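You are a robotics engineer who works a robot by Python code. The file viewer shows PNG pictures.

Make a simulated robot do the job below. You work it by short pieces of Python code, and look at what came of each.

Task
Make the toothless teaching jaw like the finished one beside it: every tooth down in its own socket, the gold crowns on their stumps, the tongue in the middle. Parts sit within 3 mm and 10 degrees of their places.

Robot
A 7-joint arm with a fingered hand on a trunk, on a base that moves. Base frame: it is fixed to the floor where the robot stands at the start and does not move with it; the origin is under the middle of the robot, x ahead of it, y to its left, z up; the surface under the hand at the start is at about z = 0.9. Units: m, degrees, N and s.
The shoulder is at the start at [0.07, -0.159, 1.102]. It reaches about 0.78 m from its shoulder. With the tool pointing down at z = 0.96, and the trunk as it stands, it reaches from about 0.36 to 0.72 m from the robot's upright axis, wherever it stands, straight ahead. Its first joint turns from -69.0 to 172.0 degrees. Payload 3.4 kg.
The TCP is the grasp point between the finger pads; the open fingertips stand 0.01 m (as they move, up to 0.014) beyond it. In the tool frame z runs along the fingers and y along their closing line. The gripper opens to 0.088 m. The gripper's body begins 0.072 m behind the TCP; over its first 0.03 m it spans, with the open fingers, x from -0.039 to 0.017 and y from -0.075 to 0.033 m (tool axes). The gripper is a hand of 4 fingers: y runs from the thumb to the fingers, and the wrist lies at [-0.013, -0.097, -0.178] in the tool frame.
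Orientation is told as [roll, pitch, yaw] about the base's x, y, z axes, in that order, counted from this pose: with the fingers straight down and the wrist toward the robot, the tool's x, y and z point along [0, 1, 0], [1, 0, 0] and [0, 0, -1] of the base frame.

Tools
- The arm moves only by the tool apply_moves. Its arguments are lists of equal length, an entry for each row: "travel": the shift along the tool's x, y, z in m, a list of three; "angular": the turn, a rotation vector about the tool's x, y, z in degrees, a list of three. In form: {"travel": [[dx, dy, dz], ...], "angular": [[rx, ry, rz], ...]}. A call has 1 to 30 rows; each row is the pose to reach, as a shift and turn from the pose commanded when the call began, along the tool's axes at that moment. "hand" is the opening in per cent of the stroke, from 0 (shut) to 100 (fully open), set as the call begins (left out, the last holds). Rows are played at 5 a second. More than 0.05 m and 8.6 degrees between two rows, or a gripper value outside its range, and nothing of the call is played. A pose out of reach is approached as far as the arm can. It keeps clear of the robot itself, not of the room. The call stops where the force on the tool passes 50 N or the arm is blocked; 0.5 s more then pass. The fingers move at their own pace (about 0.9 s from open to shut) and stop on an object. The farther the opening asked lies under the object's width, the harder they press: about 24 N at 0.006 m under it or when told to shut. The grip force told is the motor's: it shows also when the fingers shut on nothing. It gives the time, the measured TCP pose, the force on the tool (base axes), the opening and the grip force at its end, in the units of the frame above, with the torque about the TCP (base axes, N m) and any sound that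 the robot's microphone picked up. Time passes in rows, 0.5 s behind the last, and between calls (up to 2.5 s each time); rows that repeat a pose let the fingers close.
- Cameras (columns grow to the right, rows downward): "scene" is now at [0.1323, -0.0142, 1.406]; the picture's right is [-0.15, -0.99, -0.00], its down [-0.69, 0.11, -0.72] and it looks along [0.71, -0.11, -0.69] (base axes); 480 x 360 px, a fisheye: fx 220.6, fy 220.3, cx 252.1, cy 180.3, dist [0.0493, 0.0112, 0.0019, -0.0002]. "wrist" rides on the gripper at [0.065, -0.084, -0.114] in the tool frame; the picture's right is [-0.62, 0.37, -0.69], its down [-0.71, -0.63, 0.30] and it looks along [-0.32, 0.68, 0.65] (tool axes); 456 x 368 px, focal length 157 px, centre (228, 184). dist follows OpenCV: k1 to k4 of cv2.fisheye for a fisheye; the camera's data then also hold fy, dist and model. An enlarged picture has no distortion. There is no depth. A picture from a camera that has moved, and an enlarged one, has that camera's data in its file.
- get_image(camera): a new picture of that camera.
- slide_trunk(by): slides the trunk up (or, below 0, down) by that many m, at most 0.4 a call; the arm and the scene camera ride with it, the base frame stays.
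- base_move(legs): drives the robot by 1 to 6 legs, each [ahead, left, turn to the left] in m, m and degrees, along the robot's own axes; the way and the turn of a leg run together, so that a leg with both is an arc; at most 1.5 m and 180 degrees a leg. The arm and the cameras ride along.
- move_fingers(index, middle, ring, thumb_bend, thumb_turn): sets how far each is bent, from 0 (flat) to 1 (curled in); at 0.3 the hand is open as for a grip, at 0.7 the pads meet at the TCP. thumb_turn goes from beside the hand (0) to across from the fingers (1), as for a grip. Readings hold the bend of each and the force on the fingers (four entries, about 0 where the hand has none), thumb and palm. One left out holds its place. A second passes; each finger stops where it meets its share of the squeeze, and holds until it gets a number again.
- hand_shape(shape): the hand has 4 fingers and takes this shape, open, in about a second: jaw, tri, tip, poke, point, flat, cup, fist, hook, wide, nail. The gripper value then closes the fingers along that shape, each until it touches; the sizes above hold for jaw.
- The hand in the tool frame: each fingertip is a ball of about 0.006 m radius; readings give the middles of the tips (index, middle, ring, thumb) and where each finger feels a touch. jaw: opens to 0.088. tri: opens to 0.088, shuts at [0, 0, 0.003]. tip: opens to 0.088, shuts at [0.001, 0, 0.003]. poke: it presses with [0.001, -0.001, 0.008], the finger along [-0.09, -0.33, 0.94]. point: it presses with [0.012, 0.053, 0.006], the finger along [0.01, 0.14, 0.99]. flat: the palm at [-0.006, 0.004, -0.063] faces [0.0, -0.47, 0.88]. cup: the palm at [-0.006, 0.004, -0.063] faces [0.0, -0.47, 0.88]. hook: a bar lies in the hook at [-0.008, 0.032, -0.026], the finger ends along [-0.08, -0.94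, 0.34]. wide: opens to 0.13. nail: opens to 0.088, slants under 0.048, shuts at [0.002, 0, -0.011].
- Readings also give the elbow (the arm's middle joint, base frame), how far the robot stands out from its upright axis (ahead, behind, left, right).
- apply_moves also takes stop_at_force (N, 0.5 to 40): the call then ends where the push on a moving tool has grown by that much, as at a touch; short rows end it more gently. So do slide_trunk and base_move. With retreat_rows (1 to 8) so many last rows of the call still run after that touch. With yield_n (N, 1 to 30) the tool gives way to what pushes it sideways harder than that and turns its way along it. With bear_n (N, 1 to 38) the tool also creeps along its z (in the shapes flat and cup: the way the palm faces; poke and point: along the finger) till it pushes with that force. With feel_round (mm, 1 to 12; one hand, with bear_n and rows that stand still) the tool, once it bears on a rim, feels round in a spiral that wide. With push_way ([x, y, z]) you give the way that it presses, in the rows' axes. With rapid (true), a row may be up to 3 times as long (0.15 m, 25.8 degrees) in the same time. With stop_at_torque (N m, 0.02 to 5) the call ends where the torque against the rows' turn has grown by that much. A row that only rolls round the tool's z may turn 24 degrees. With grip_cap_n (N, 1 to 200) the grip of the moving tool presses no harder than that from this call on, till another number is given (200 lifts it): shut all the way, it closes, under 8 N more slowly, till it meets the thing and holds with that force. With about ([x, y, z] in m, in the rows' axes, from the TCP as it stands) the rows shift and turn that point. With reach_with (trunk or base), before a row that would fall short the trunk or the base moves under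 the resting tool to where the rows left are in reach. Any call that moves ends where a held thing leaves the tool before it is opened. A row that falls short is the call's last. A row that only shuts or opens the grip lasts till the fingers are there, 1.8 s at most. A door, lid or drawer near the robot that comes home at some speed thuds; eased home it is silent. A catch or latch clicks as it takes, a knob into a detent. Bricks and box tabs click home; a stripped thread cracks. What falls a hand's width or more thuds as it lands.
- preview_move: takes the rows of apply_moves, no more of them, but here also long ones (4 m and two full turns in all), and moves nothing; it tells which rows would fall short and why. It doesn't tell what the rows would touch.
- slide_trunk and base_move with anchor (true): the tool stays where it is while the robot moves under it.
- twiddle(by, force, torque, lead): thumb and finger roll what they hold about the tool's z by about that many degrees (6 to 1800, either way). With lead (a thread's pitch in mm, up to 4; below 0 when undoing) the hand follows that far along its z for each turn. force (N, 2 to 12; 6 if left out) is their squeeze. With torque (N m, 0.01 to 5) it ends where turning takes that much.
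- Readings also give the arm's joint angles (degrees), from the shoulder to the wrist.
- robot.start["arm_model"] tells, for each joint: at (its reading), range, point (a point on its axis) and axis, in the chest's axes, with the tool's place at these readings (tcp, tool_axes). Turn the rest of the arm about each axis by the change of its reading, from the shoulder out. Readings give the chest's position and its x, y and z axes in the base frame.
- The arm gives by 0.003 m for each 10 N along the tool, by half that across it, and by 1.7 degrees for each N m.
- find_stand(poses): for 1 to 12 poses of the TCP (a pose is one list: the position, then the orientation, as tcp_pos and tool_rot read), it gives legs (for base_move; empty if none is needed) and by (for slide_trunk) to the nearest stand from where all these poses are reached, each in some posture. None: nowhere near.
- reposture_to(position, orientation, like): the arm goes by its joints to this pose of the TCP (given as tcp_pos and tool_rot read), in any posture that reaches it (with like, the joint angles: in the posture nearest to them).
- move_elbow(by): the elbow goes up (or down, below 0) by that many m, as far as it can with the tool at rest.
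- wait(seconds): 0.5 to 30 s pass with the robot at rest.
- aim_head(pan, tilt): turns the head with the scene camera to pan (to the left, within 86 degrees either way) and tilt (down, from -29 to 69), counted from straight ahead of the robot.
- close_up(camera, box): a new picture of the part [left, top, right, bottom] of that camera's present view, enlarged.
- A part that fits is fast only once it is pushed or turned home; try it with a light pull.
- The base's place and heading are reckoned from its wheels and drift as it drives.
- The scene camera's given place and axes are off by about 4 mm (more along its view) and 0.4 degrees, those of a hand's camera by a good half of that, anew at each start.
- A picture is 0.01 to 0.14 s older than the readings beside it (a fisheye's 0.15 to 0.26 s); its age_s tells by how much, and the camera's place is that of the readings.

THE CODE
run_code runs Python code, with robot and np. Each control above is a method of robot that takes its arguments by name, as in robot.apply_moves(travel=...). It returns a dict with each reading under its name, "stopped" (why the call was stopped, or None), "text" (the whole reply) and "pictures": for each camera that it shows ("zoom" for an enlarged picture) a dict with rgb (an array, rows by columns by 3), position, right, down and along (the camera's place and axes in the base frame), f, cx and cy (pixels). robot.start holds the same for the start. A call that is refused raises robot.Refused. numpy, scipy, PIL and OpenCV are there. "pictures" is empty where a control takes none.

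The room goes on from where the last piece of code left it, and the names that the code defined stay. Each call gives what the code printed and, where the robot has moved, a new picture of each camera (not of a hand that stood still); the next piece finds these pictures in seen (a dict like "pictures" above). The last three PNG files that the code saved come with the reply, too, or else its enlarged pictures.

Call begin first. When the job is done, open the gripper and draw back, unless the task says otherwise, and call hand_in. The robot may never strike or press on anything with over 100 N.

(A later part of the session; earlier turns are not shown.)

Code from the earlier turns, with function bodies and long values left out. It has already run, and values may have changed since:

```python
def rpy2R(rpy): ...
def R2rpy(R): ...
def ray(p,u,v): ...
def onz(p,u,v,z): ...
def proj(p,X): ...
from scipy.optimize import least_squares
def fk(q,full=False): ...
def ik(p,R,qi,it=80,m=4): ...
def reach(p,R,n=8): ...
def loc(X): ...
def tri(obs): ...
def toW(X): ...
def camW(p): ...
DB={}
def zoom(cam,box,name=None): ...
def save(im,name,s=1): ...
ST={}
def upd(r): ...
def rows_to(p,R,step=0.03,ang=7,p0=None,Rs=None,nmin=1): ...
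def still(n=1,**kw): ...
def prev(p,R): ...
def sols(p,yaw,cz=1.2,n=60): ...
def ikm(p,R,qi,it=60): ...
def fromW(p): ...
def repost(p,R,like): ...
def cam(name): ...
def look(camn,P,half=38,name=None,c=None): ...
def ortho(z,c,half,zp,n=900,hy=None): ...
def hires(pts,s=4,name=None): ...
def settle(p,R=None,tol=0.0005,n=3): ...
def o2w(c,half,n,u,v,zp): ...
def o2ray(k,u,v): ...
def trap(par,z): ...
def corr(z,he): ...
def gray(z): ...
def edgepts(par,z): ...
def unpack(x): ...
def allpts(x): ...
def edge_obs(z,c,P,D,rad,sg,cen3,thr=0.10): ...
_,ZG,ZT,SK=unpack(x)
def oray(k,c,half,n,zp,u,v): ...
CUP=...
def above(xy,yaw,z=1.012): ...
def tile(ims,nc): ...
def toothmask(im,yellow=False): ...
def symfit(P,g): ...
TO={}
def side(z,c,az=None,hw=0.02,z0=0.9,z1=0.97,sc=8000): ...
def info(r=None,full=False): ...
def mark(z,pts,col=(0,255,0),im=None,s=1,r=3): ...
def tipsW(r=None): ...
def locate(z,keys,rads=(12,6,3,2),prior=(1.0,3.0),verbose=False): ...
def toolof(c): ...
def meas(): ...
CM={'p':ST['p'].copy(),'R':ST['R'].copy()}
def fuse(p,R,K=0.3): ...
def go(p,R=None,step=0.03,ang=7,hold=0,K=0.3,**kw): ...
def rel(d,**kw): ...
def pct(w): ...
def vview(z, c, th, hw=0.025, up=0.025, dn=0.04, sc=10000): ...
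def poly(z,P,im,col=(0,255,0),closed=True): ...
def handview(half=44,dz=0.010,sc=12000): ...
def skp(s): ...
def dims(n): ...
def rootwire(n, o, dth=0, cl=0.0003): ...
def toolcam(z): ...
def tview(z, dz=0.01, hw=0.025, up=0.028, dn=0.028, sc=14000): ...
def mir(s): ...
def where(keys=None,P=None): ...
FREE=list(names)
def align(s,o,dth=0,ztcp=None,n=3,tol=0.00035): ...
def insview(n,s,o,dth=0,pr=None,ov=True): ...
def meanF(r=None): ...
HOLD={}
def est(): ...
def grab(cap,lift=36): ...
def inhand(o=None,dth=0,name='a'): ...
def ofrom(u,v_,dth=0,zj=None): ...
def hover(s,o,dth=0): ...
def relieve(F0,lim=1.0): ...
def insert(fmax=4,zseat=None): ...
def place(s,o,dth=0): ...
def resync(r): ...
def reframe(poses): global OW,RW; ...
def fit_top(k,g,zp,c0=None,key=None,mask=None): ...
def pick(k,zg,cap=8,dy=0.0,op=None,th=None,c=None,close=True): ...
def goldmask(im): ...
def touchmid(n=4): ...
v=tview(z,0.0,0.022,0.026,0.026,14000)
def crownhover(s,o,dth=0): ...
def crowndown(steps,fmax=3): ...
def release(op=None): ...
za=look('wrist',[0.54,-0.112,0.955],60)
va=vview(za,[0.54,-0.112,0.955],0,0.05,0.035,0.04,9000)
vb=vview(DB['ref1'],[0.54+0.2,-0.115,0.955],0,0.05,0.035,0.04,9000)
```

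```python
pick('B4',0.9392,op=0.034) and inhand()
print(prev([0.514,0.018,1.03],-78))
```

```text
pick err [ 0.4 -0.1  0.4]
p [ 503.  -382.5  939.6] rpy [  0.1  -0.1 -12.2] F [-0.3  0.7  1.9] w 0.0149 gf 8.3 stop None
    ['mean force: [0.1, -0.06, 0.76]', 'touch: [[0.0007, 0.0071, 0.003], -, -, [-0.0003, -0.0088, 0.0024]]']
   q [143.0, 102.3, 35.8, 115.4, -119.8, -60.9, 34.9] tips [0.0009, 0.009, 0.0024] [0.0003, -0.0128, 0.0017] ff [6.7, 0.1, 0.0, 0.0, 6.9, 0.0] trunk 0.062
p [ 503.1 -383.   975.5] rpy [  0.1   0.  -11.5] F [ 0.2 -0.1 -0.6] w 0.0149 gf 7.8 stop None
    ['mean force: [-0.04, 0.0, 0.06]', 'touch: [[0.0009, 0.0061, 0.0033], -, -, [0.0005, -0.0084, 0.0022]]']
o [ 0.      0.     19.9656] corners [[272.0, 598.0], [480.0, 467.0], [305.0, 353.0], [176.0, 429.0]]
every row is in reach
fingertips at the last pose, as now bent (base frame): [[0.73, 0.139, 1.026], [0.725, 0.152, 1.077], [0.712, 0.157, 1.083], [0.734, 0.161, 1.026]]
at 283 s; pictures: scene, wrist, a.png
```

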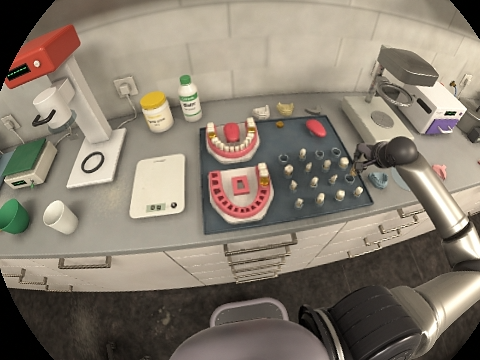

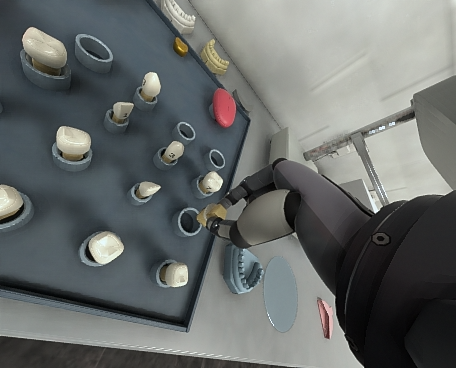

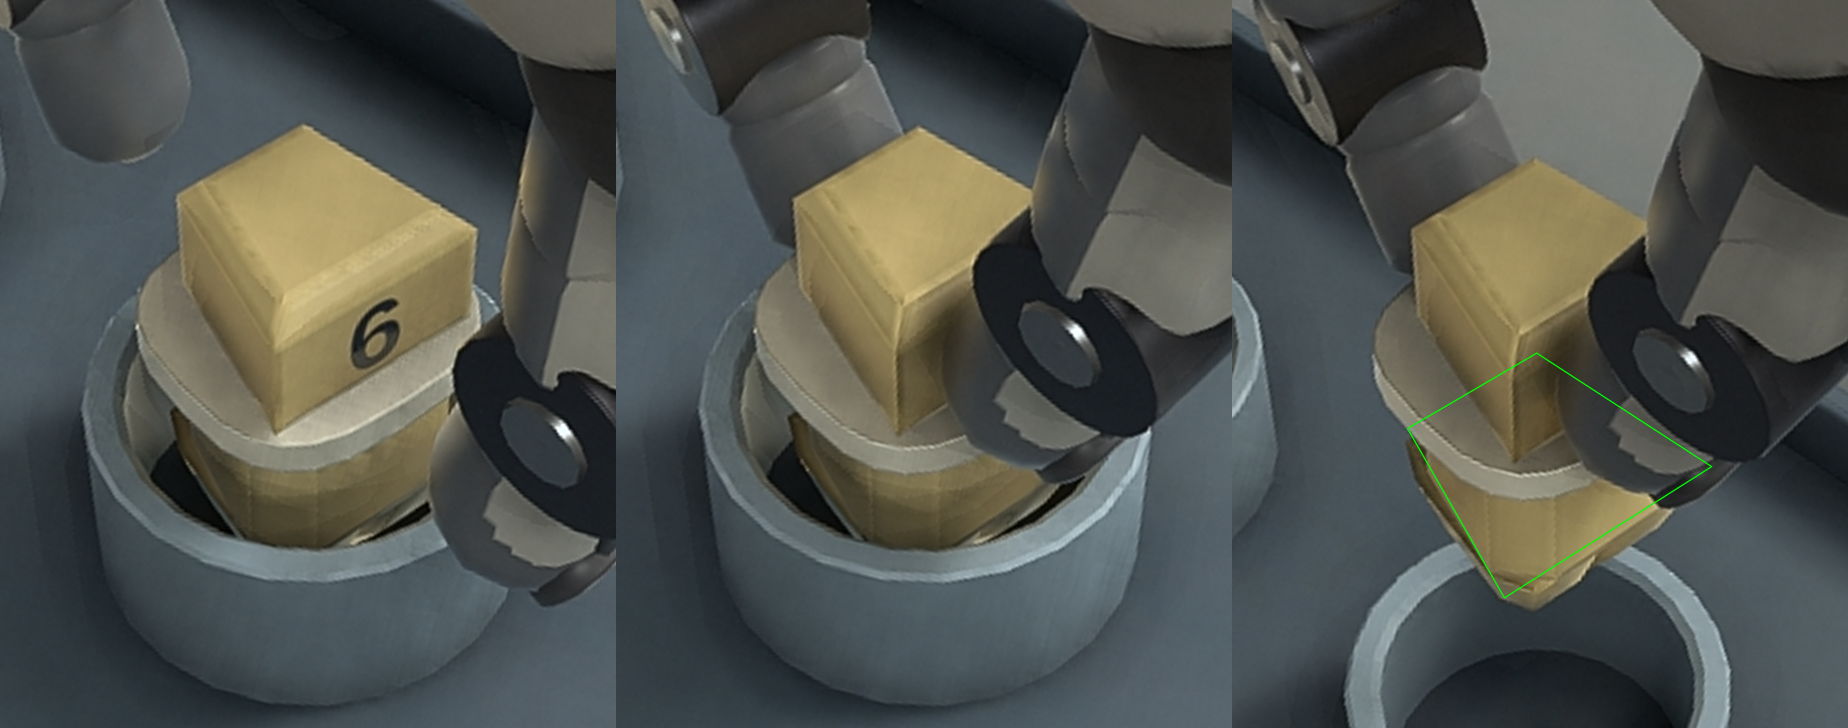

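```python
go([0.53,-0.3,1.03],-12);place('L6',ofrom(174,443));info(full=True)
```

```text
o [ 0.6 -0.7 20. ]
  align (107, 0.13) err [ 2.37  1.88 -0.44] yaw -0.5 z 983.3 rp [0.6 0.4]
  align (105, 0.13) err [0.37 1.48 0.34] yaw 0.0 z 982.5 rp [0.4 0.5]
  align (97, 0.15) err [ 0.39 -0.15  0.06] yaw 0.0 z 982.8 rp [0.4 0.5]
  ins z-seat 11.9 F [-0.3  0.4 -0.3] w 0.0123 (92, 0.27) None
  ins z-seat 4.7 F [-0.9 -2.3  2.7] w 0.0106 (92, 0.33) None
   eased [-0.3 -0.8] F [ 0.3 -0.8  0.3]
  ins z-seat -0.2 F [ 0.5 -1.5  0.6] w 0.0107 (108, 0.81) None
   eased [ 0.2 -0.5] F [-0.2 -0.5  0.2]
  ins z-seat -1.1 F [ 0.1 -0.4  0.2] w 0.0107 (70, 0.24) None
p [515.   19.7 956.1] rpy [  0.2  -0.1 -77.8] F [-1.8  0.   0.1] w 0.0242 gf 0.0 stop None
    ['mean force: [-0.1, 0.01, -0.05]']
p [515.4  19.9 991.4] rpy [  0.2   0.  -77.9] F [ 0.2 -0.1  0. ] w 0.0242 gf 0.1 stop None
   q [123.4, -1.5, 55.0, 89.5, -69.6, -93.2, 151.9] tips [0.0, 0.018, 0.0026] [-0.0003, -0.0187, 0.0021] ff [0.0, 0.0, 0.0, 0.1, 0.1, 0.0] trunk 0.062
at 305 s; pictures: scene, wrist, a.png
```

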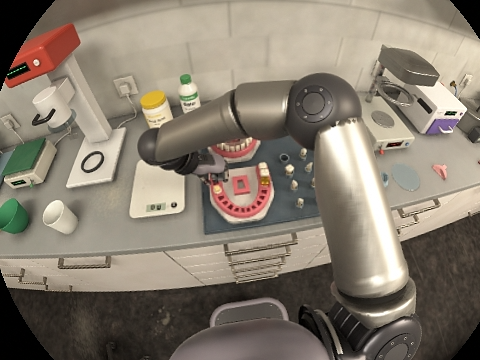

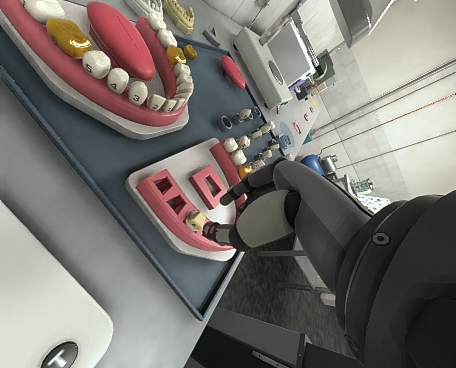

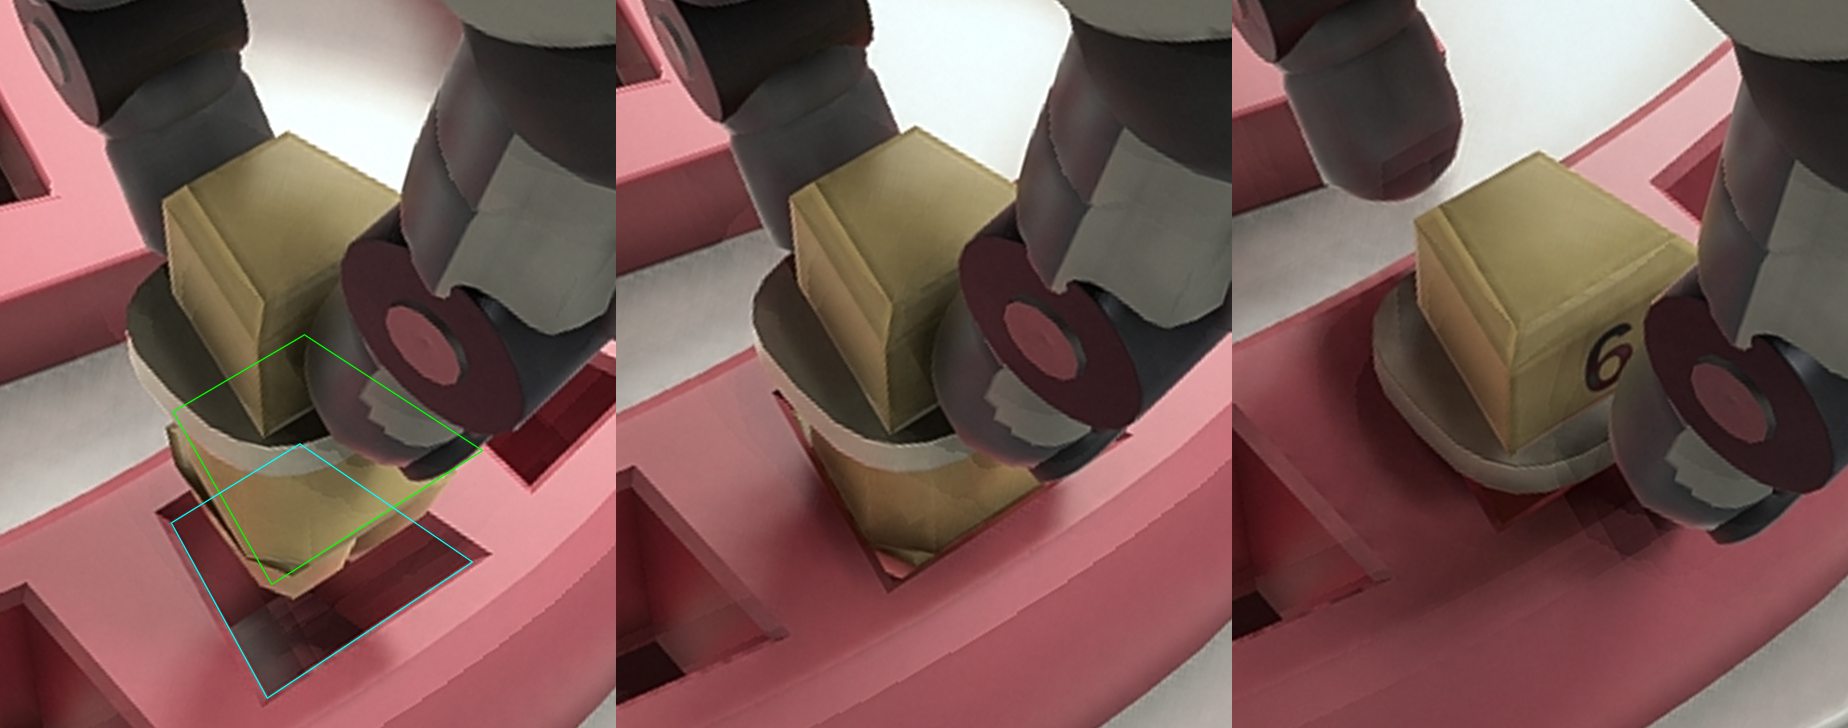

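```python
import inspect
def locate(z,keys,rads=(12,6,3,2),prior=(1.0,3.0),verbose=False):
    E=[edgepts(SK[k],ZT if k[0]=='T' else ZG) for k in keys];P=np.vstack([e[0] for e in E]);D=np.vstack([e[1] for e in E])
    sg=np.concatenate([np.full(24,0 if k=='TB' else 1) for k in keys]);cen3=np.repeat(P.reshape(-1,24,3).mean(1),24,0);x=np.zeros(6);Hh,Ww=z['rgb'].shape[:2]
    for rad in rads:
        uv,n,ok=edge_obs(z,corr(z,x*1e-3),P,D,rad,sg,cen3);ok&=(uv[:,0]>3)&(uv[:,1]>3)&(uv[:,0]<Ww-3)&(uv[:,1]<Hh-3)
        ui=np.clip((uv+n*4).astype(int),0,[Ww-1,Hh-1]);uj=np.clip((uv-n*3).astype(int),0,[Ww-1,Hh-1]);col=z['rgb'][ui[:,1],ui[:,0]].astype(float);ci=z['rgb'][uj[:,1],uj[:,0]].astype(float)
        pink=lambda c:(c[:,0]>1.2*c[:,1])&(c[:,2]>0.85*c[:,1])&(c[:,0]>70)
        ok&=np.where(sg>0,pink(col)&(ci[:,0]>ci[:,1]*1.1),pink(ci))
        f=lambda x:np.r_[(((proj(corr(z,x*1e-3),P)-uv)*n).sum(1))[ok],x[:3]/prior[0],x[3:]/prior[1]]
        s=least_squares(f,x,loss='cauchy',f_scale=max(0.6,rad/5));x=s.x
    c=corr(z,x*1e-3);c['fit']=(int(ok.sum()),round(float(np.median(np.abs(s.fun[:-6]))),2));c['x']=x
    if verbose: print('locate',c['fit'],x.round(2))
    return c
go([0.53,-0.05,1.04],-30);go([0.56,-0.12,1.04],30)
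r=robot.base_move(legs=[[0.025,-0.05,0]]);resync(r);print(r['robot x, y, heading'],toW(r['chest position']),r['stopped'],r['stands out'])
reframe([([0.55,-0.07,1.02],45),([0.55,-0.08,1.02],10),([0.54,-0.05,1.02],75),([0.54,-0.08,1.02],30)])
CUP['K2']=np.array([0.783,-0.229])
go([0.62,-0.2,1.04],0);print(prev(above(CUP['K2'],-70,0.99),-70));print(prev([0.783,-0.229,0.916],18));print(prev([0.76,-0.3,0.99],-100))
save(seen['scene']['rgb'][:2,:2],'a')
```

```text
[0.3116, 0.2739, -25.2] [ 0.0819 -0.0508  1.1558] None [0.546, 0.259, 0.26, 0.454]
(303, 0.02) [ 0.4 -0.3 -0.1] -0.01
(230, 0.22) [ 0.1 -0.  -0. ] -0.0
(319, 0.23) [-0.4 -0.6 -0.3] -0.03
(306, 0.02) [-0.3 -0.2  0.6] -0.03
shift [-0.1 -0.3  0. ] -0.02
every row is in reach
fingertips at the last pose, as now bent (base frame): [[0.797, -0.285, 0.987], [0.791, -0.263, 1.03], [0.777, -0.259, 1.037], [0.799, -0.248, 0.988]]
every row is in reach
fingertips at the last pose, as now bent (base frame): [[0.887, -0.191, 0.913], [0.865, -0.196, 0.956], [0.861, -0.21, 0.963], [0.85, -0.187, 0.914]]
would fall short: row 12, 13 (row 12: the arm is stretched; short by 0.01 m and 5.0 degrees; no clear posture reaches the last pose from here; it does with the base 0.1 m ahead and 0.0 to the left; it does with the tool turned by [-17.0, -25.0, 0.0] degrees about the base axes; with reach_with the robot looks for a place from which the rows are in reach)
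fingertips at the last pose, as now bent (base frame): [[0.809, -0.259, 0.987], [0.814, -0.237, 1.03], [0.805, -0.227, 1.037], [0.829, -0.228, 0.988]]
at 321 s; pictures: scene, wrist
```

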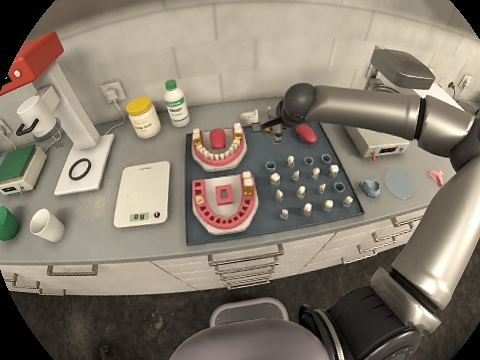

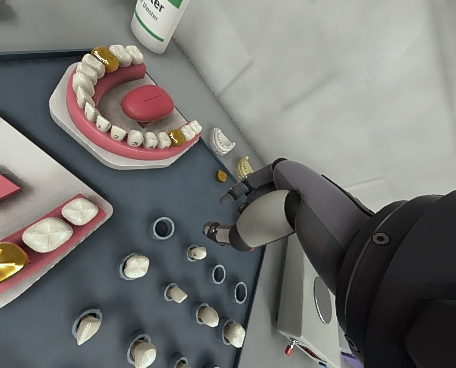

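```python
go(above(CUP['K2'],-70,0.995),-70,hold=2);info(full=True)
z=look('wrist',[*CUP['K2'],0.918],40,'topK2');print(z['position']);fit_top('K2',-162,0.917,mask=goldmask)
im1=ortho(z,CUP['K2'],0.02,0.917,600)
go([0.76,-0.36,1.01],-45);go([0.745,-0.455,1.01],-45,hold=2);info(full=True)
z=look('wrist',[0.73,-0.355,0.935],90,'topTG');print(z['position'])
save(np.hstack([im1,ortho(z,[0.73,-0.355],0.06,0.935,600)]),'a')
```

```text
p [ 748.9 -331.3  995.2] rpy [ -0.1   0.2 -70.1] F [ 0.5  0.3 -0.2] w 0.0242 gf 0.0 stop None
    ['mean force: [-0.06, -0.21, 0.04]']
   q [108.6, 17.4, 38.1, 41.6, -80.5, -73.4, 90.1] tips [0.0, 0.018, 0.0026] [-0.0003, -0.0187, 0.0021] ff [0.0, 0.0, 0.0, 0.1, 0.0, 0.1] trunk 0.061
[ 0.7828 -0.2314  1.1103]
K2 -160.0 [ 783.3 -230.6] [ 0.3 -1.6] depth 26.5 width 25.9 err 0.09
p [ 744.5 -454.3 1011.4] rpy [  0.    0.  -44.7] F [ 0.1  0.6 -0.4] w 0.0242 gf 0.0 stop None
    ['mean force: [-0.04, -0.08, 0.08]']
   q [113.3, 36.4, 39.1, 46.2, -81.0, -53.9, 54.8] tips [0.0, 0.018, 0.0026] [-0.0003, -0.0187, 0.0021] ff [0.1, 0.0, 0.1, 0.1, 0.1, 0.1] trunk 0.061
[ 0.7312 -0.3498  1.126 ]
at 328 s; pictures: scene, wrist, a.png
```

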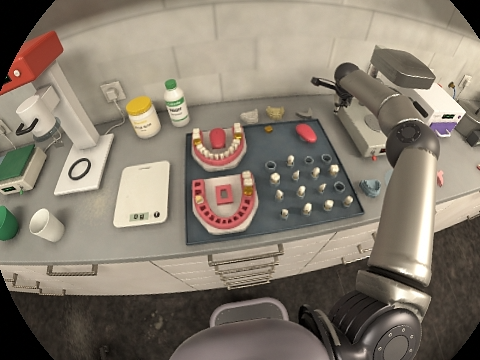

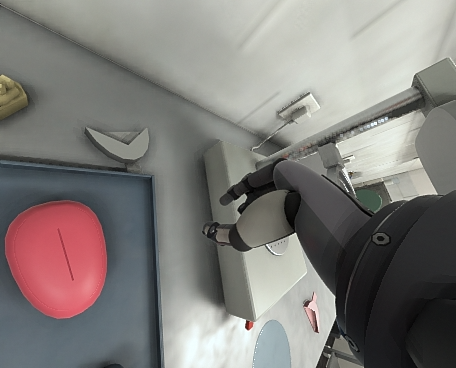

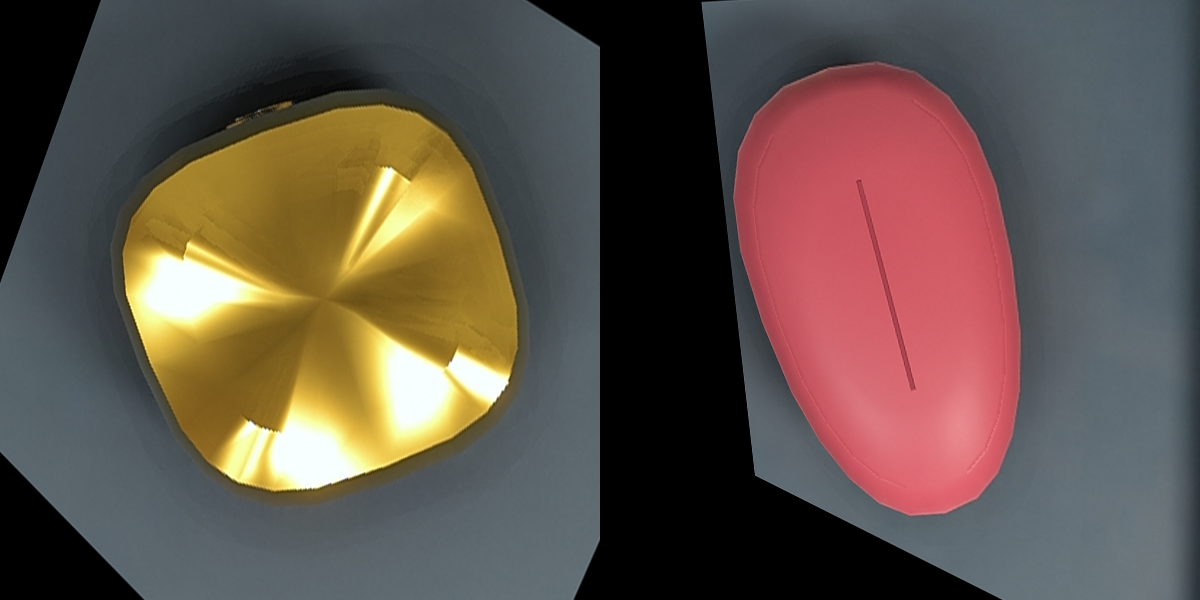

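```python
go([0.75,-0.33,1.02],-20)
c=TO['K2']['c'];th=TO['K2']['th']+180;R=rpy2R([0,0,th]);c=c+(R@[0,0.0008,0])[:2]
go([*c,1.0],th,hand=pct(0.042));go([*c,0.95],th,hold=2,K=0.5);go([*c,0.925],th,step=0.008,hold=2,stop_at_force=3,K=0.5);info()
go([*c,0.912],th,step=0.001,stop_at_force=2);upd(robot.wait(seconds=1));info(full=True);e=est();print(e)
CM['p']=e;d=(c-e[:2])*0.8e3;rel([d[0],d[1],1.2],hold=2);e=est();print(e,R.T@(np.r_[TO['K2']['c'],e[2]]-e))
HOLD.clear();HOLD.update(k='K2',n=6,zg=e[2],pre=insview(0,0,0,ov=False))
grab(7,25);print(touchmid(5))
z=look('wrist',ST['p'],40,'inK2');v=tview(z,0.0,0.022,0.026,0.026,14000);HOLD['v']=v
save(np.hstack([HOLD['pre'],HOLD['mid'],v['rgb']]),'a')
```

```text
p [ 783.7 -231.2  926. ] rpy [-0.1 -0.2 20.1] F [ 0.6 -0.3  0.6] w 0.0412 gf 0.0 stop None
    ['mean force: [0.06, 0.06, -0.31]']
p [ 784.2 -230.4  922.4] rpy [ 0.2  0.1 20. ] F [-3.1 -0.8  1.4] w 0.0407 gf 0.1 stop None
    ['mean force: [-2.0, 1.35, 0.79]', 'touch: [[-0.0041, 0.0293, 0.0062], -, -, -]']
   q [94.1, 27.2, 64.3, 43.1, -62.7, -40.3, -11.1] tips [-0.0002, 0.0257, 0.0028] [-0.0003, -0.0275, 0.002] ff [3.5, 0.1, 0.0, 0.0, 0.0, 0.1] trunk 0.065
[ 0.7833 -0.2306  0.9223]
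[ 0.7842 -0.2313  0.9233] [ 0.001  -0.0006  0.    ]
p [ 785.1 -230.4  923.6] rpy [ 0.2  0.1 20. ] F [0.4 0.3 2.5] w 0.02 gf 5.3 stop None
    ['mean force: [-0.24, -0.23, 1.32]', 'touch: [[0.0014, 0.0107, 0.0053], -, -, [-0.0003, -0.012, 0.0051]]']
   q [94.2, 27.0, 64.3, 42.9, -62.7, -40.5, -11.1] tips [0.0016, 0.0126, 0.0036] [-0.0003, -0.0149, 0.0023] ff [3.9, 0.0, 0.0, 0.0, 3.3, 0.0] trunk 0.065
p [ 785.1 -231.2  935. ] rpy [ 0.2  0.2 20. ] F [-0.5 -0.4 -0.4] w 0.0038 gf 0.1 stop stopped in row 5: the held thing left the tool; the commanded pose is now the measured one
    ['stopped in row 5: the held thing left the tool; the commanded pose is now the measured one']
Traceback (most recent call last):
  File "code54", line 8, in <module>
    grab(7,25);print(touchmid(5))
                     ~~~~~~~~^^^
  File "code46", line 8, in touchmid
    r=still(1);t=r.get('touch');T.append([t[0],t[3]])
                                          ~^^^
TypeError: 'NoneType' object is not subscriptable
at 342 s; pictures: scene, wrist, 677_zoom.png, 680_zoom.png
```

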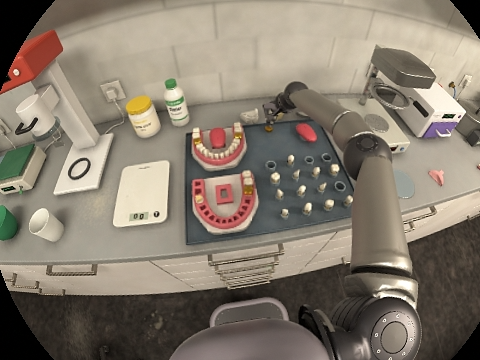

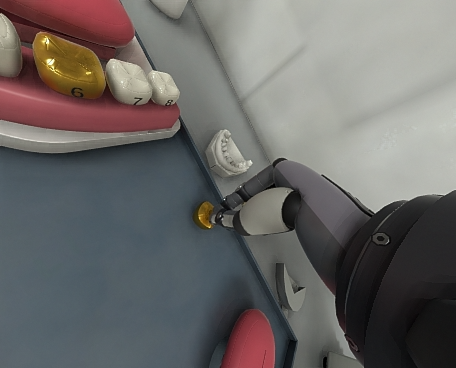

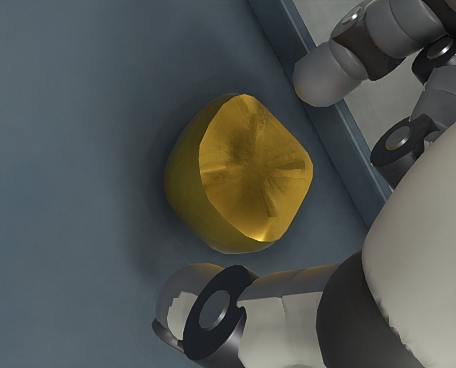

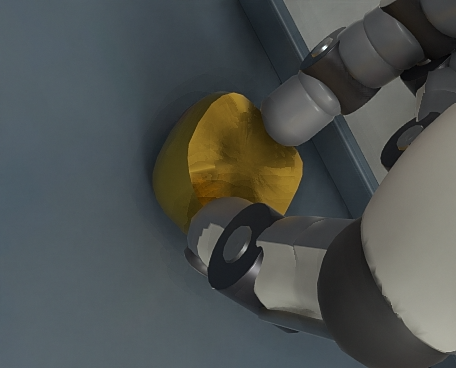

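```python
resync(ST['r']);still(4,hand=pct(0.036));rel([0,0,50],step=0.01)
go([0.77,-0.28,1.0],-20);go(above(CUP['K2'],-70,0.995),-70,hold=2)
z=look('wrist',[CUP['K2'][0]+0.008,CUP['K2'][1],0.918],55,'topK2');print(z['position']);fit_top('K2',-160,0.917,mask=goldmask)
save(ortho(z,CUP['K2']+[0.005,0],0.035,0.917,700),'a');info(full=True)
```

```text
[ 0.7845 -0.2277  1.1103]
K2 -159.0 [ 784.4 -229.4] [ 1.4 -0.4] depth 26.7 width 26.0 err 0.10
p [ 751.2 -328.1  993.2] rpy [  0.    0.2 -70.1] F [ 0.7 -0.   0.2] w 0.0345 gf 0.0 stop None
    ['mean force: [-0.7, -0.25, -0.37]']
   q [109.5, 15.7, 33.8, 41.4, -76.5, -72.2, 90.0] tips [-0.0001, 0.024, 0.0039] [0.0001, -0.0252, 0.002] ff [0.0, 0.0, 0.1, 0.0, 0.1, 0.1] trunk 0.065
at 352 s; pictures: scene, wrist, a.png
```

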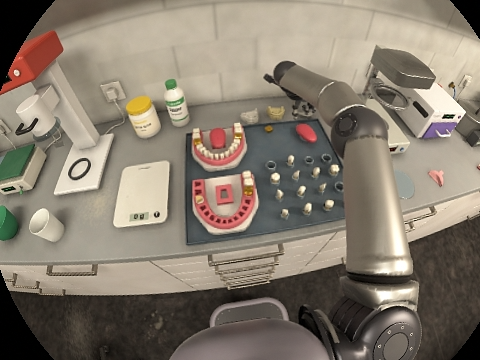

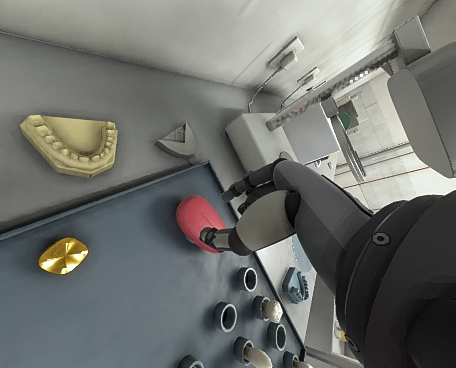

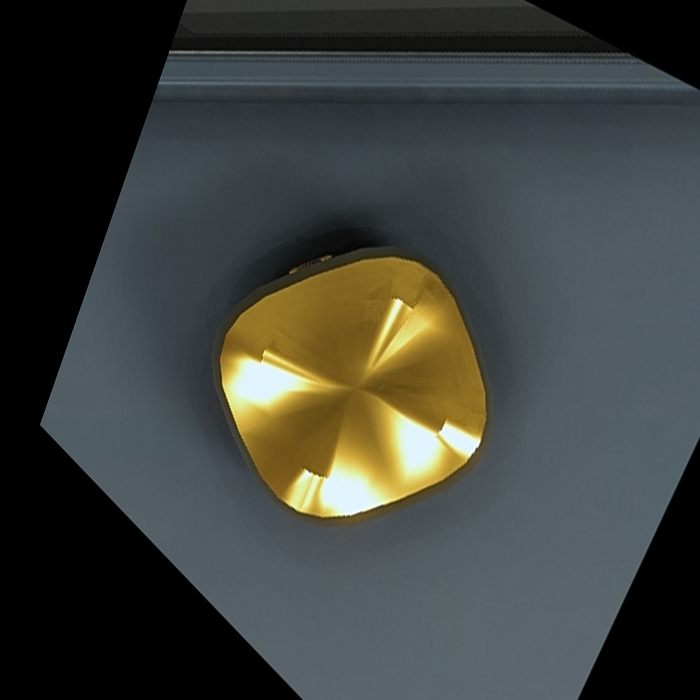

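```python
go([0.76,-0.28,1.0],-20)
c0=TO['K2']['c'];th=TO['K2']['th']+180;R=rpy2R([0,0,th]);c=c0+(R@[0,-0.0022,0])[:2]
go([*c,0.99],th);go([*c,0.95],th,hold=2,K=0.5);go([*c,0.932],th,step=0.008,hold=2,stop_at_force=3,K=0.5);e=est();print(R.T@(np.r_[c0,e[2]]-e))
CM['p']=(CM['p']+e)/2
go([*c,0.912],th,step=0.001,stop_at_force=2);upd(robot.wait(seconds=1));info(full=True);e=est();print(e,R.T@(np.r_[c0,e[2]]-e))
save(insview(0,0,0,ov=False),'a')
```

```text
[-0.0002  0.002   0.    ]
p [ 782.9 -230.3  915.3] rpy [-0.3  0.1 21. ] F [-0.4  0.   0.6] w 0.0372 gf 0.1 stop None
    ['mean force: [-0.1, -0.18, 0.68]']
   q [95.5, 27.0, 59.6, 44.2, -58.1, -38.2, -13.0] tips [-0.0002, 0.0247, 0.0034] [0.0001, -0.0252, 0.002] ff [0.2, 0.0, 0.0, 0.1, 0.0, 0.0] trunk 0.067
[ 0.7826 -0.2307  0.915 ] [0.0005 0.0022 0.    ]
at 363 s; pictures: scene, wrist, a.png
```

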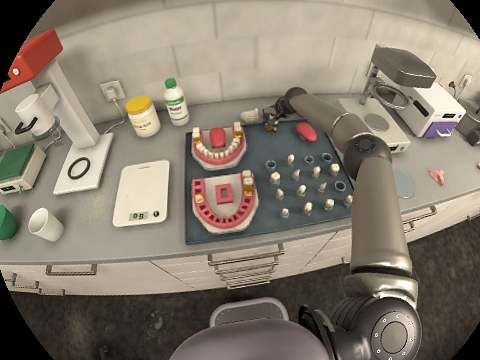

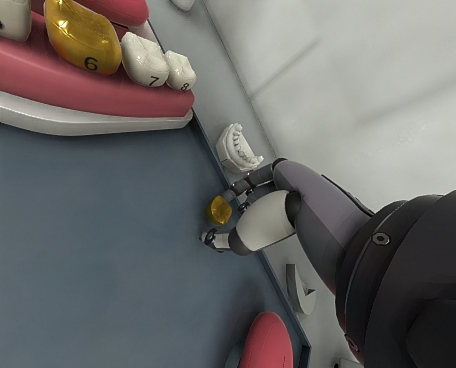

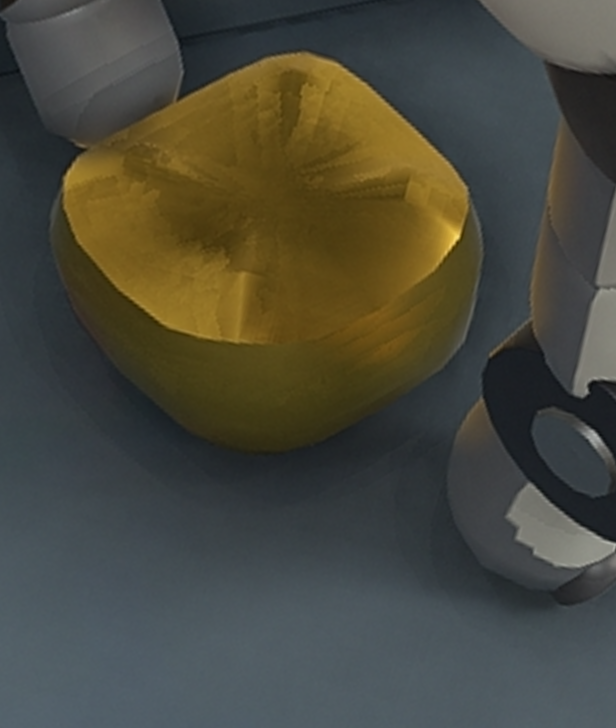

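```python
CM['p']=e;d=R@[1.2,1.2,0];rel([d[0],d[1],1.2],hold=2);e=est();print(e,R.T@(np.r_[c0,e[2]]-e));info()
HOLD.clear();HOLD.update(k='K2',n=6,zg=e[2],pre=insview(0,0,0,ov=False))
grab(7,25)
if ST['r'].get('touch'): print(touchmid(5))
z=look('wrist',ST['p'],40,'inK2');v=tview(z,0.0,0.022,0.026,0.026,14000);HOLD['v']=v
save(np.hstack([HOLD['pre'],HOLD['mid'],v['rgb']]),'a')
```

```text
[ 0.7829 -0.2287  0.9166] [-0.0012  0.0011  0.    ]
p [ 782.8 -228.9  916.9] rpy [-0.3  0.1 21. ] F [-0.4 -0.1 -0.4] w 0.0372 gf 0.2 stop None
    ['mean force: [-0.11, -0.06, -0.13]']
p [ 782.6 -228.6  917.3] rpy [-0.3  0.1 21. ] F [-0.1 -0.   0.1] w 0.0186 gf 7.4 stop None
    ['mean force: [0.02, 0.15, 0.3]', 'touch: [[0.0002, 0.0109, 0.0033], -, -, [-0.0002, -0.0126, 0.003]]']
   q [95.7, 26.8, 59.4, 44.4, -58.2, -38.2, -12.6] tips [-0.0002, 0.0155, 0.0034] [0.0, -0.0167, 0.0022] ff [7.0, 0.0, 0.0, 0.1, 7.0, 0.1] trunk 0.067
p [ 782.9 -229.1  940.3] rpy [-0.3  0.1 21. ] F [ 0.2  0.3 -1. ] w 0.0185 gf 7.4 stop None
    ['mean force: [0.15, 0.03, -0.04]', 'touch: [[-0.0003, 0.0108, 0.0022], -, -, [0.0003, -0.0128, 0.0033]]']
[[ 0.      0.0112  0.003 ]
 [ 0.0001 -0.0128  0.0027]]
at 370 s; pictures: scene, wrist, a.png
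```

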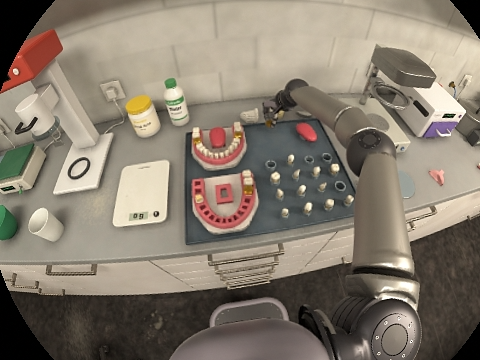

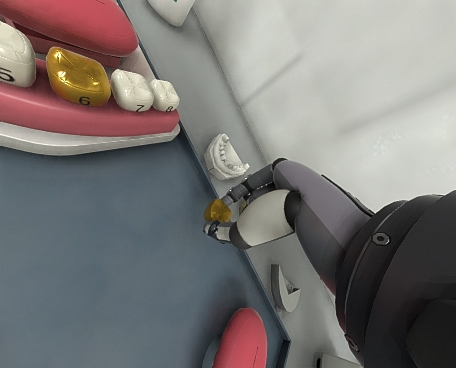

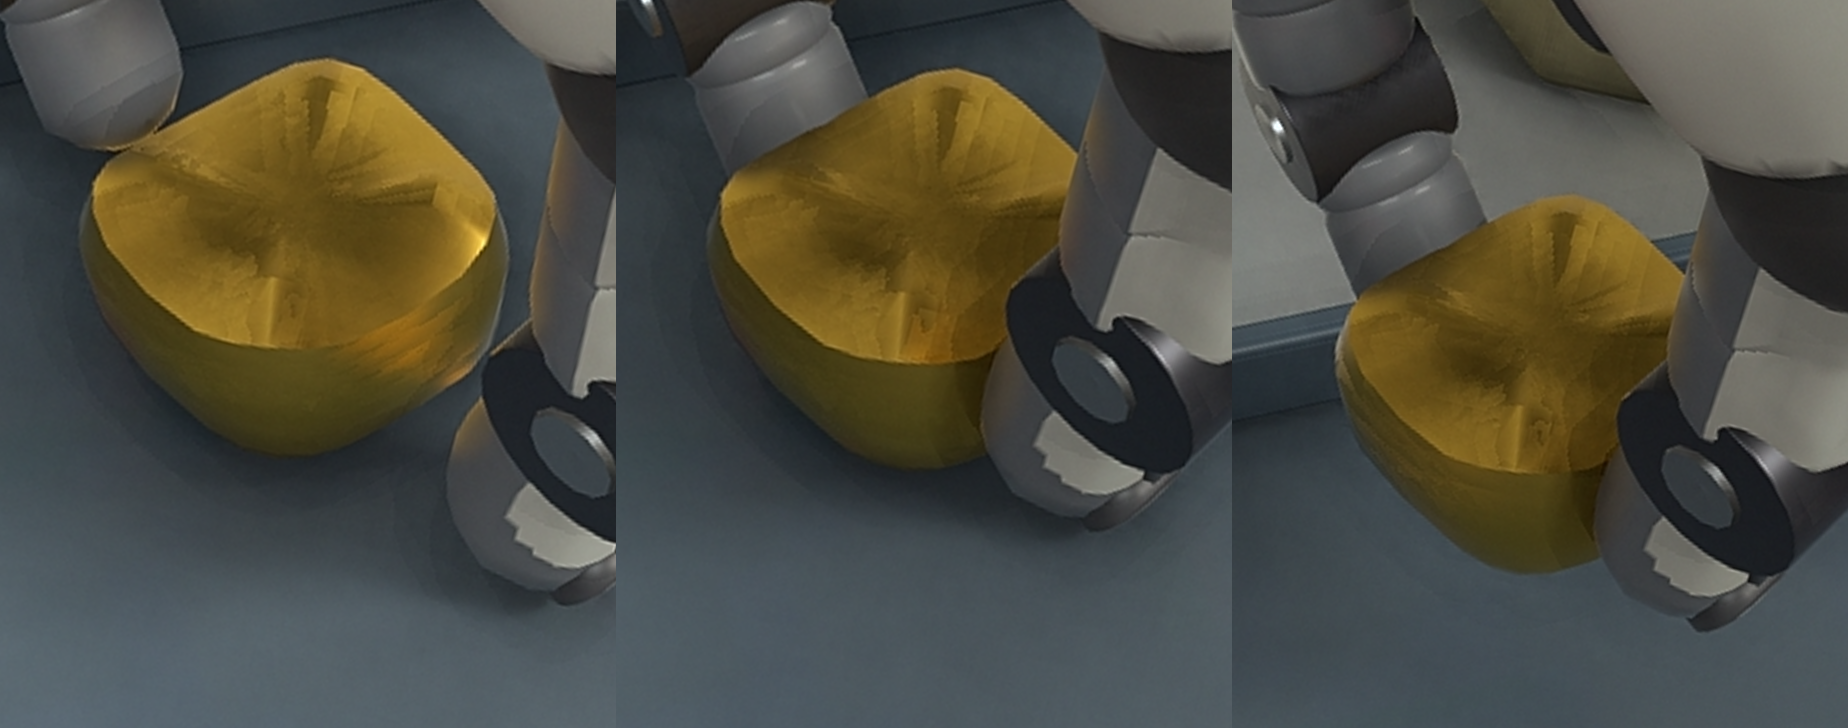

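```python
go([0.76,-0.225,1.03],21,step=0.02);go([0.62,-0.15,1.04],50)
print(prev([0.514,0.018,1.03],102.4))
crownhover('L6',[0.0007,-0.001,0.0071],-180);info(full=True)
```

```text
every row is in reach
fingertips at the last pose, as now bent (base frame): [[0.734, 0.164, 1.027], [0.736, 0.145, 1.08], [0.751, 0.141, 1.086], [0.728, 0.132, 1.029]]
  align (197, 0.17) err [-0.78  0.74 -3.03] yaw 0.1 z 976.1 rp [-0.  -0.5]
  align (194, 0.22) err [ 0.09  0.2  -0.47] yaw 0.1 z 973.6 rp [-0.  -0.6]
p [514.8  20.1 972.1] rpy [ -0.   -0.5 102.3] F [-0.1  1.1 -0.1] w 0.0187 gf 6.8 stop None
    ['touch: [[0.0, 0.0115, 0.0032], -, -, [0.001, -0.0124, 0.0015]]']
   q [104.2, 29.4, 72.1, 98.0, -50.7, -50.0, -49.8] tips [0.0005, 0.0161, 0.0036] [0.0001, -0.0158, 0.0018] ff [6.9, 0.0, 0.0, 0.0, 6.8, 0.0] trunk 0.067
at 380 s; pictures: scene, wrist, a.png
```

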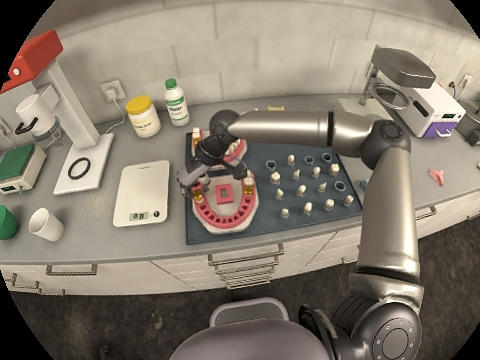

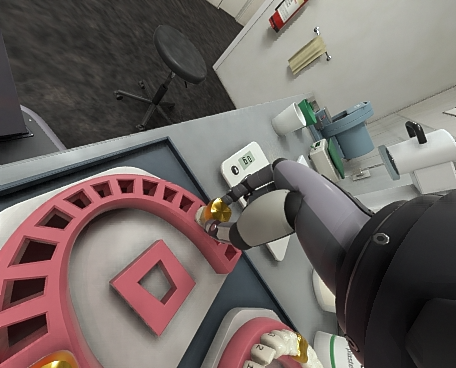

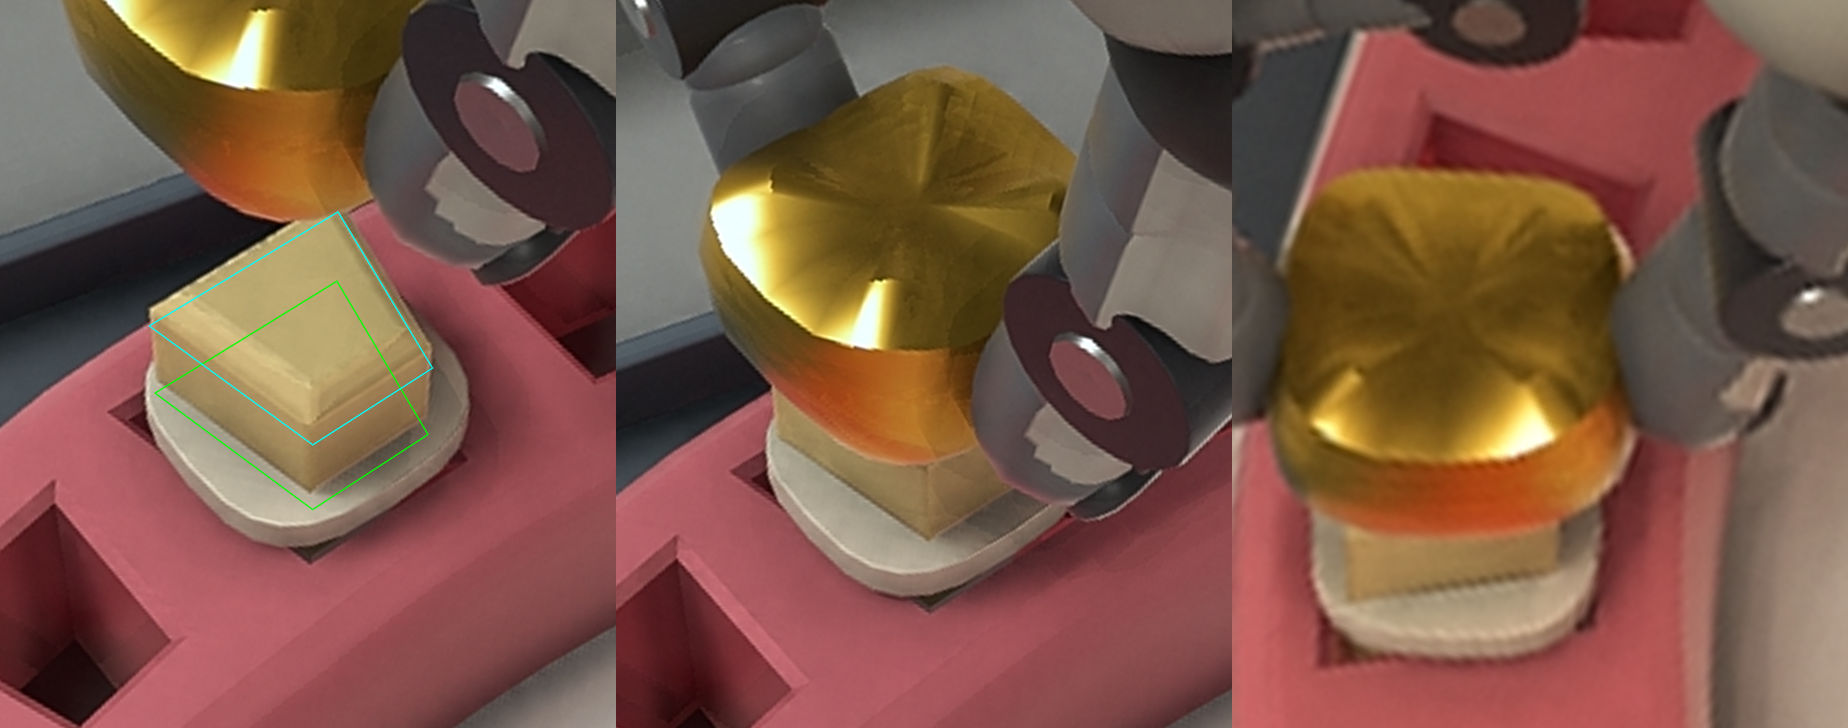

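```python
rel([0.8,0.0,0],hold=1);crowndown([3.5,3,3,3,2])
```

```text
bottom z 962.4 xy [ 0.7 -0.4] F [-0.3  0.3  0.2] w 0.0187 None
  bottom z 959.6 xy [ 0.5 -0.8] F [-0.5  0.1  0.1] w 0.0187 None
  bottom z 956.3 xy [-0.4  0.3] F [0.  0.3 0.2] w 0.0187 None
  bottom z 953.9 xy [0.4 0.2] F [ 0.  -0.   1.4] w 0.0188 None
  bottom z 953.6 xy [0.  0.3] F [0.5 0.1 4.9] w 0.0189 stopped in row 5: the force on the tool changed by as much as was asked; the commanded pose now lies on the row's line, as far along as the tool got
at 389 s; pictures: scene, wrist, a.png
```

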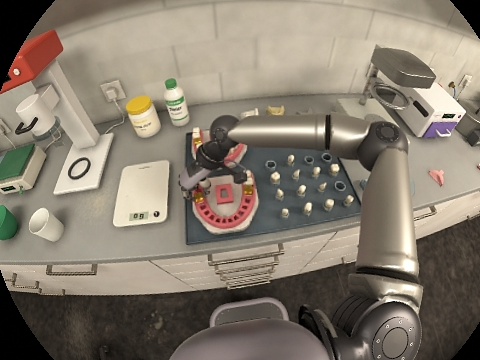

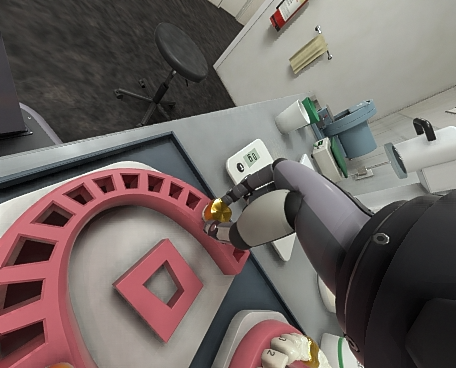

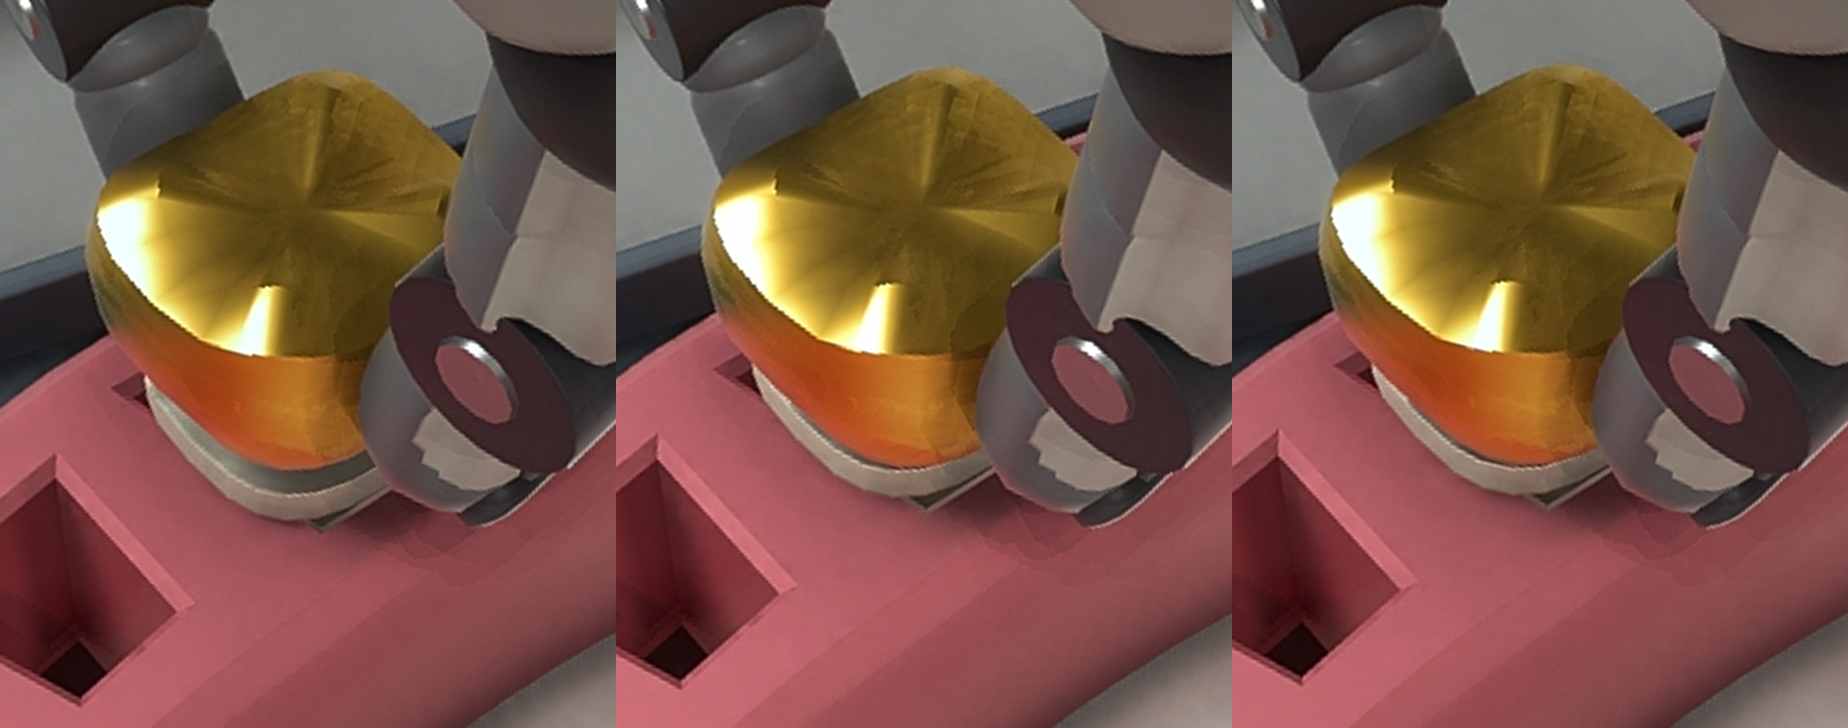

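```python
release(0.035);im=HOLD['ims'][-1]
go([0.56,-0.08,1.04],50)
r=robot.base_move(legs=[[-0.078,0.06,0]]);resync(r);print(r['robot x, y, heading'],toW(r['chest position']),r['stopped'])
reframe([([0.55,-0.07,1.02],45),([0.53,-0.08,1.02],10),([0.53,-0.05,1.02],75),([0.53,-0.08,1.02],30)])
ok=pick('C4',0.938,cap=9,c=(CUP['C4']+TO['C4']['c'])/2) and inhand()
```

```text
p [515.   20.8 959.2] rpy [ -0.   -0.5 102.3] F [ 0.2 -0.  -0.5] w 0.0337 gf 0.1 stop None
    ['mean force: [-0.16, -0.11, 0.58]']
[0.2644, 0.359, -25.0] [0.0054 0.0068 1.1506] None
(302, 0.02) [-0.5 -0.2  0.4] 0.03
(303, 0.24) [-0.   0.6  0.4] 0.08
(317, 0.21) [ 0.1 -0.8  0.7] -0.0
(304, 0.21) [ 0.5 -0.3 -0.4] -0.01
shift [ 0.  -0.2  0. ] 0.02
pick err [0.5 0.4 1.8]
pick err [ 0.7 -0.2  0.5]
p [ 559.4 -381.9  937.6] rpy [ 0.   0.  -6.8] F [-0.5  0.5 -0.3] w 0.0205 gf 9.1 stop None
    ['mean force: [0.03, 0.0, 0.09]', 'touch: [[-0.0001, 0.0109, 0.0033], -, -, [-0.0007, -0.0125, 0.003]]']
   q [135.9, 61.1, 18.7, 86.9, -82.9, -28.9, 26.1] tips [-0.0005, 0.014, 0.003] [-0.0002, -0.0176, 0.002] ff [8.4, 0.0, 0.0, 0.0, 8.5, 0.1] trunk 0.066
p [ 561.6 -383.   975.1] rpy [-0.  -0.1 -6.8] F [-0.1 -0.4 -0.4] w 0.0205 gf 8.9 stop None
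    ['mean force: [-0.3, -0.01, -0.39]', 'touch: [[-0.0002, 0.0116, 0.0029], -, -, [-0.0006, -0.0136, 0.0035]]']
o [ 0.      0.     18.7071] corners [[275.0, 576.0], [467.0, 455.0], [305.0, 351.0], [185.0, 421.0]]
at 418 s; pictures: scene, wrist, a.png
```

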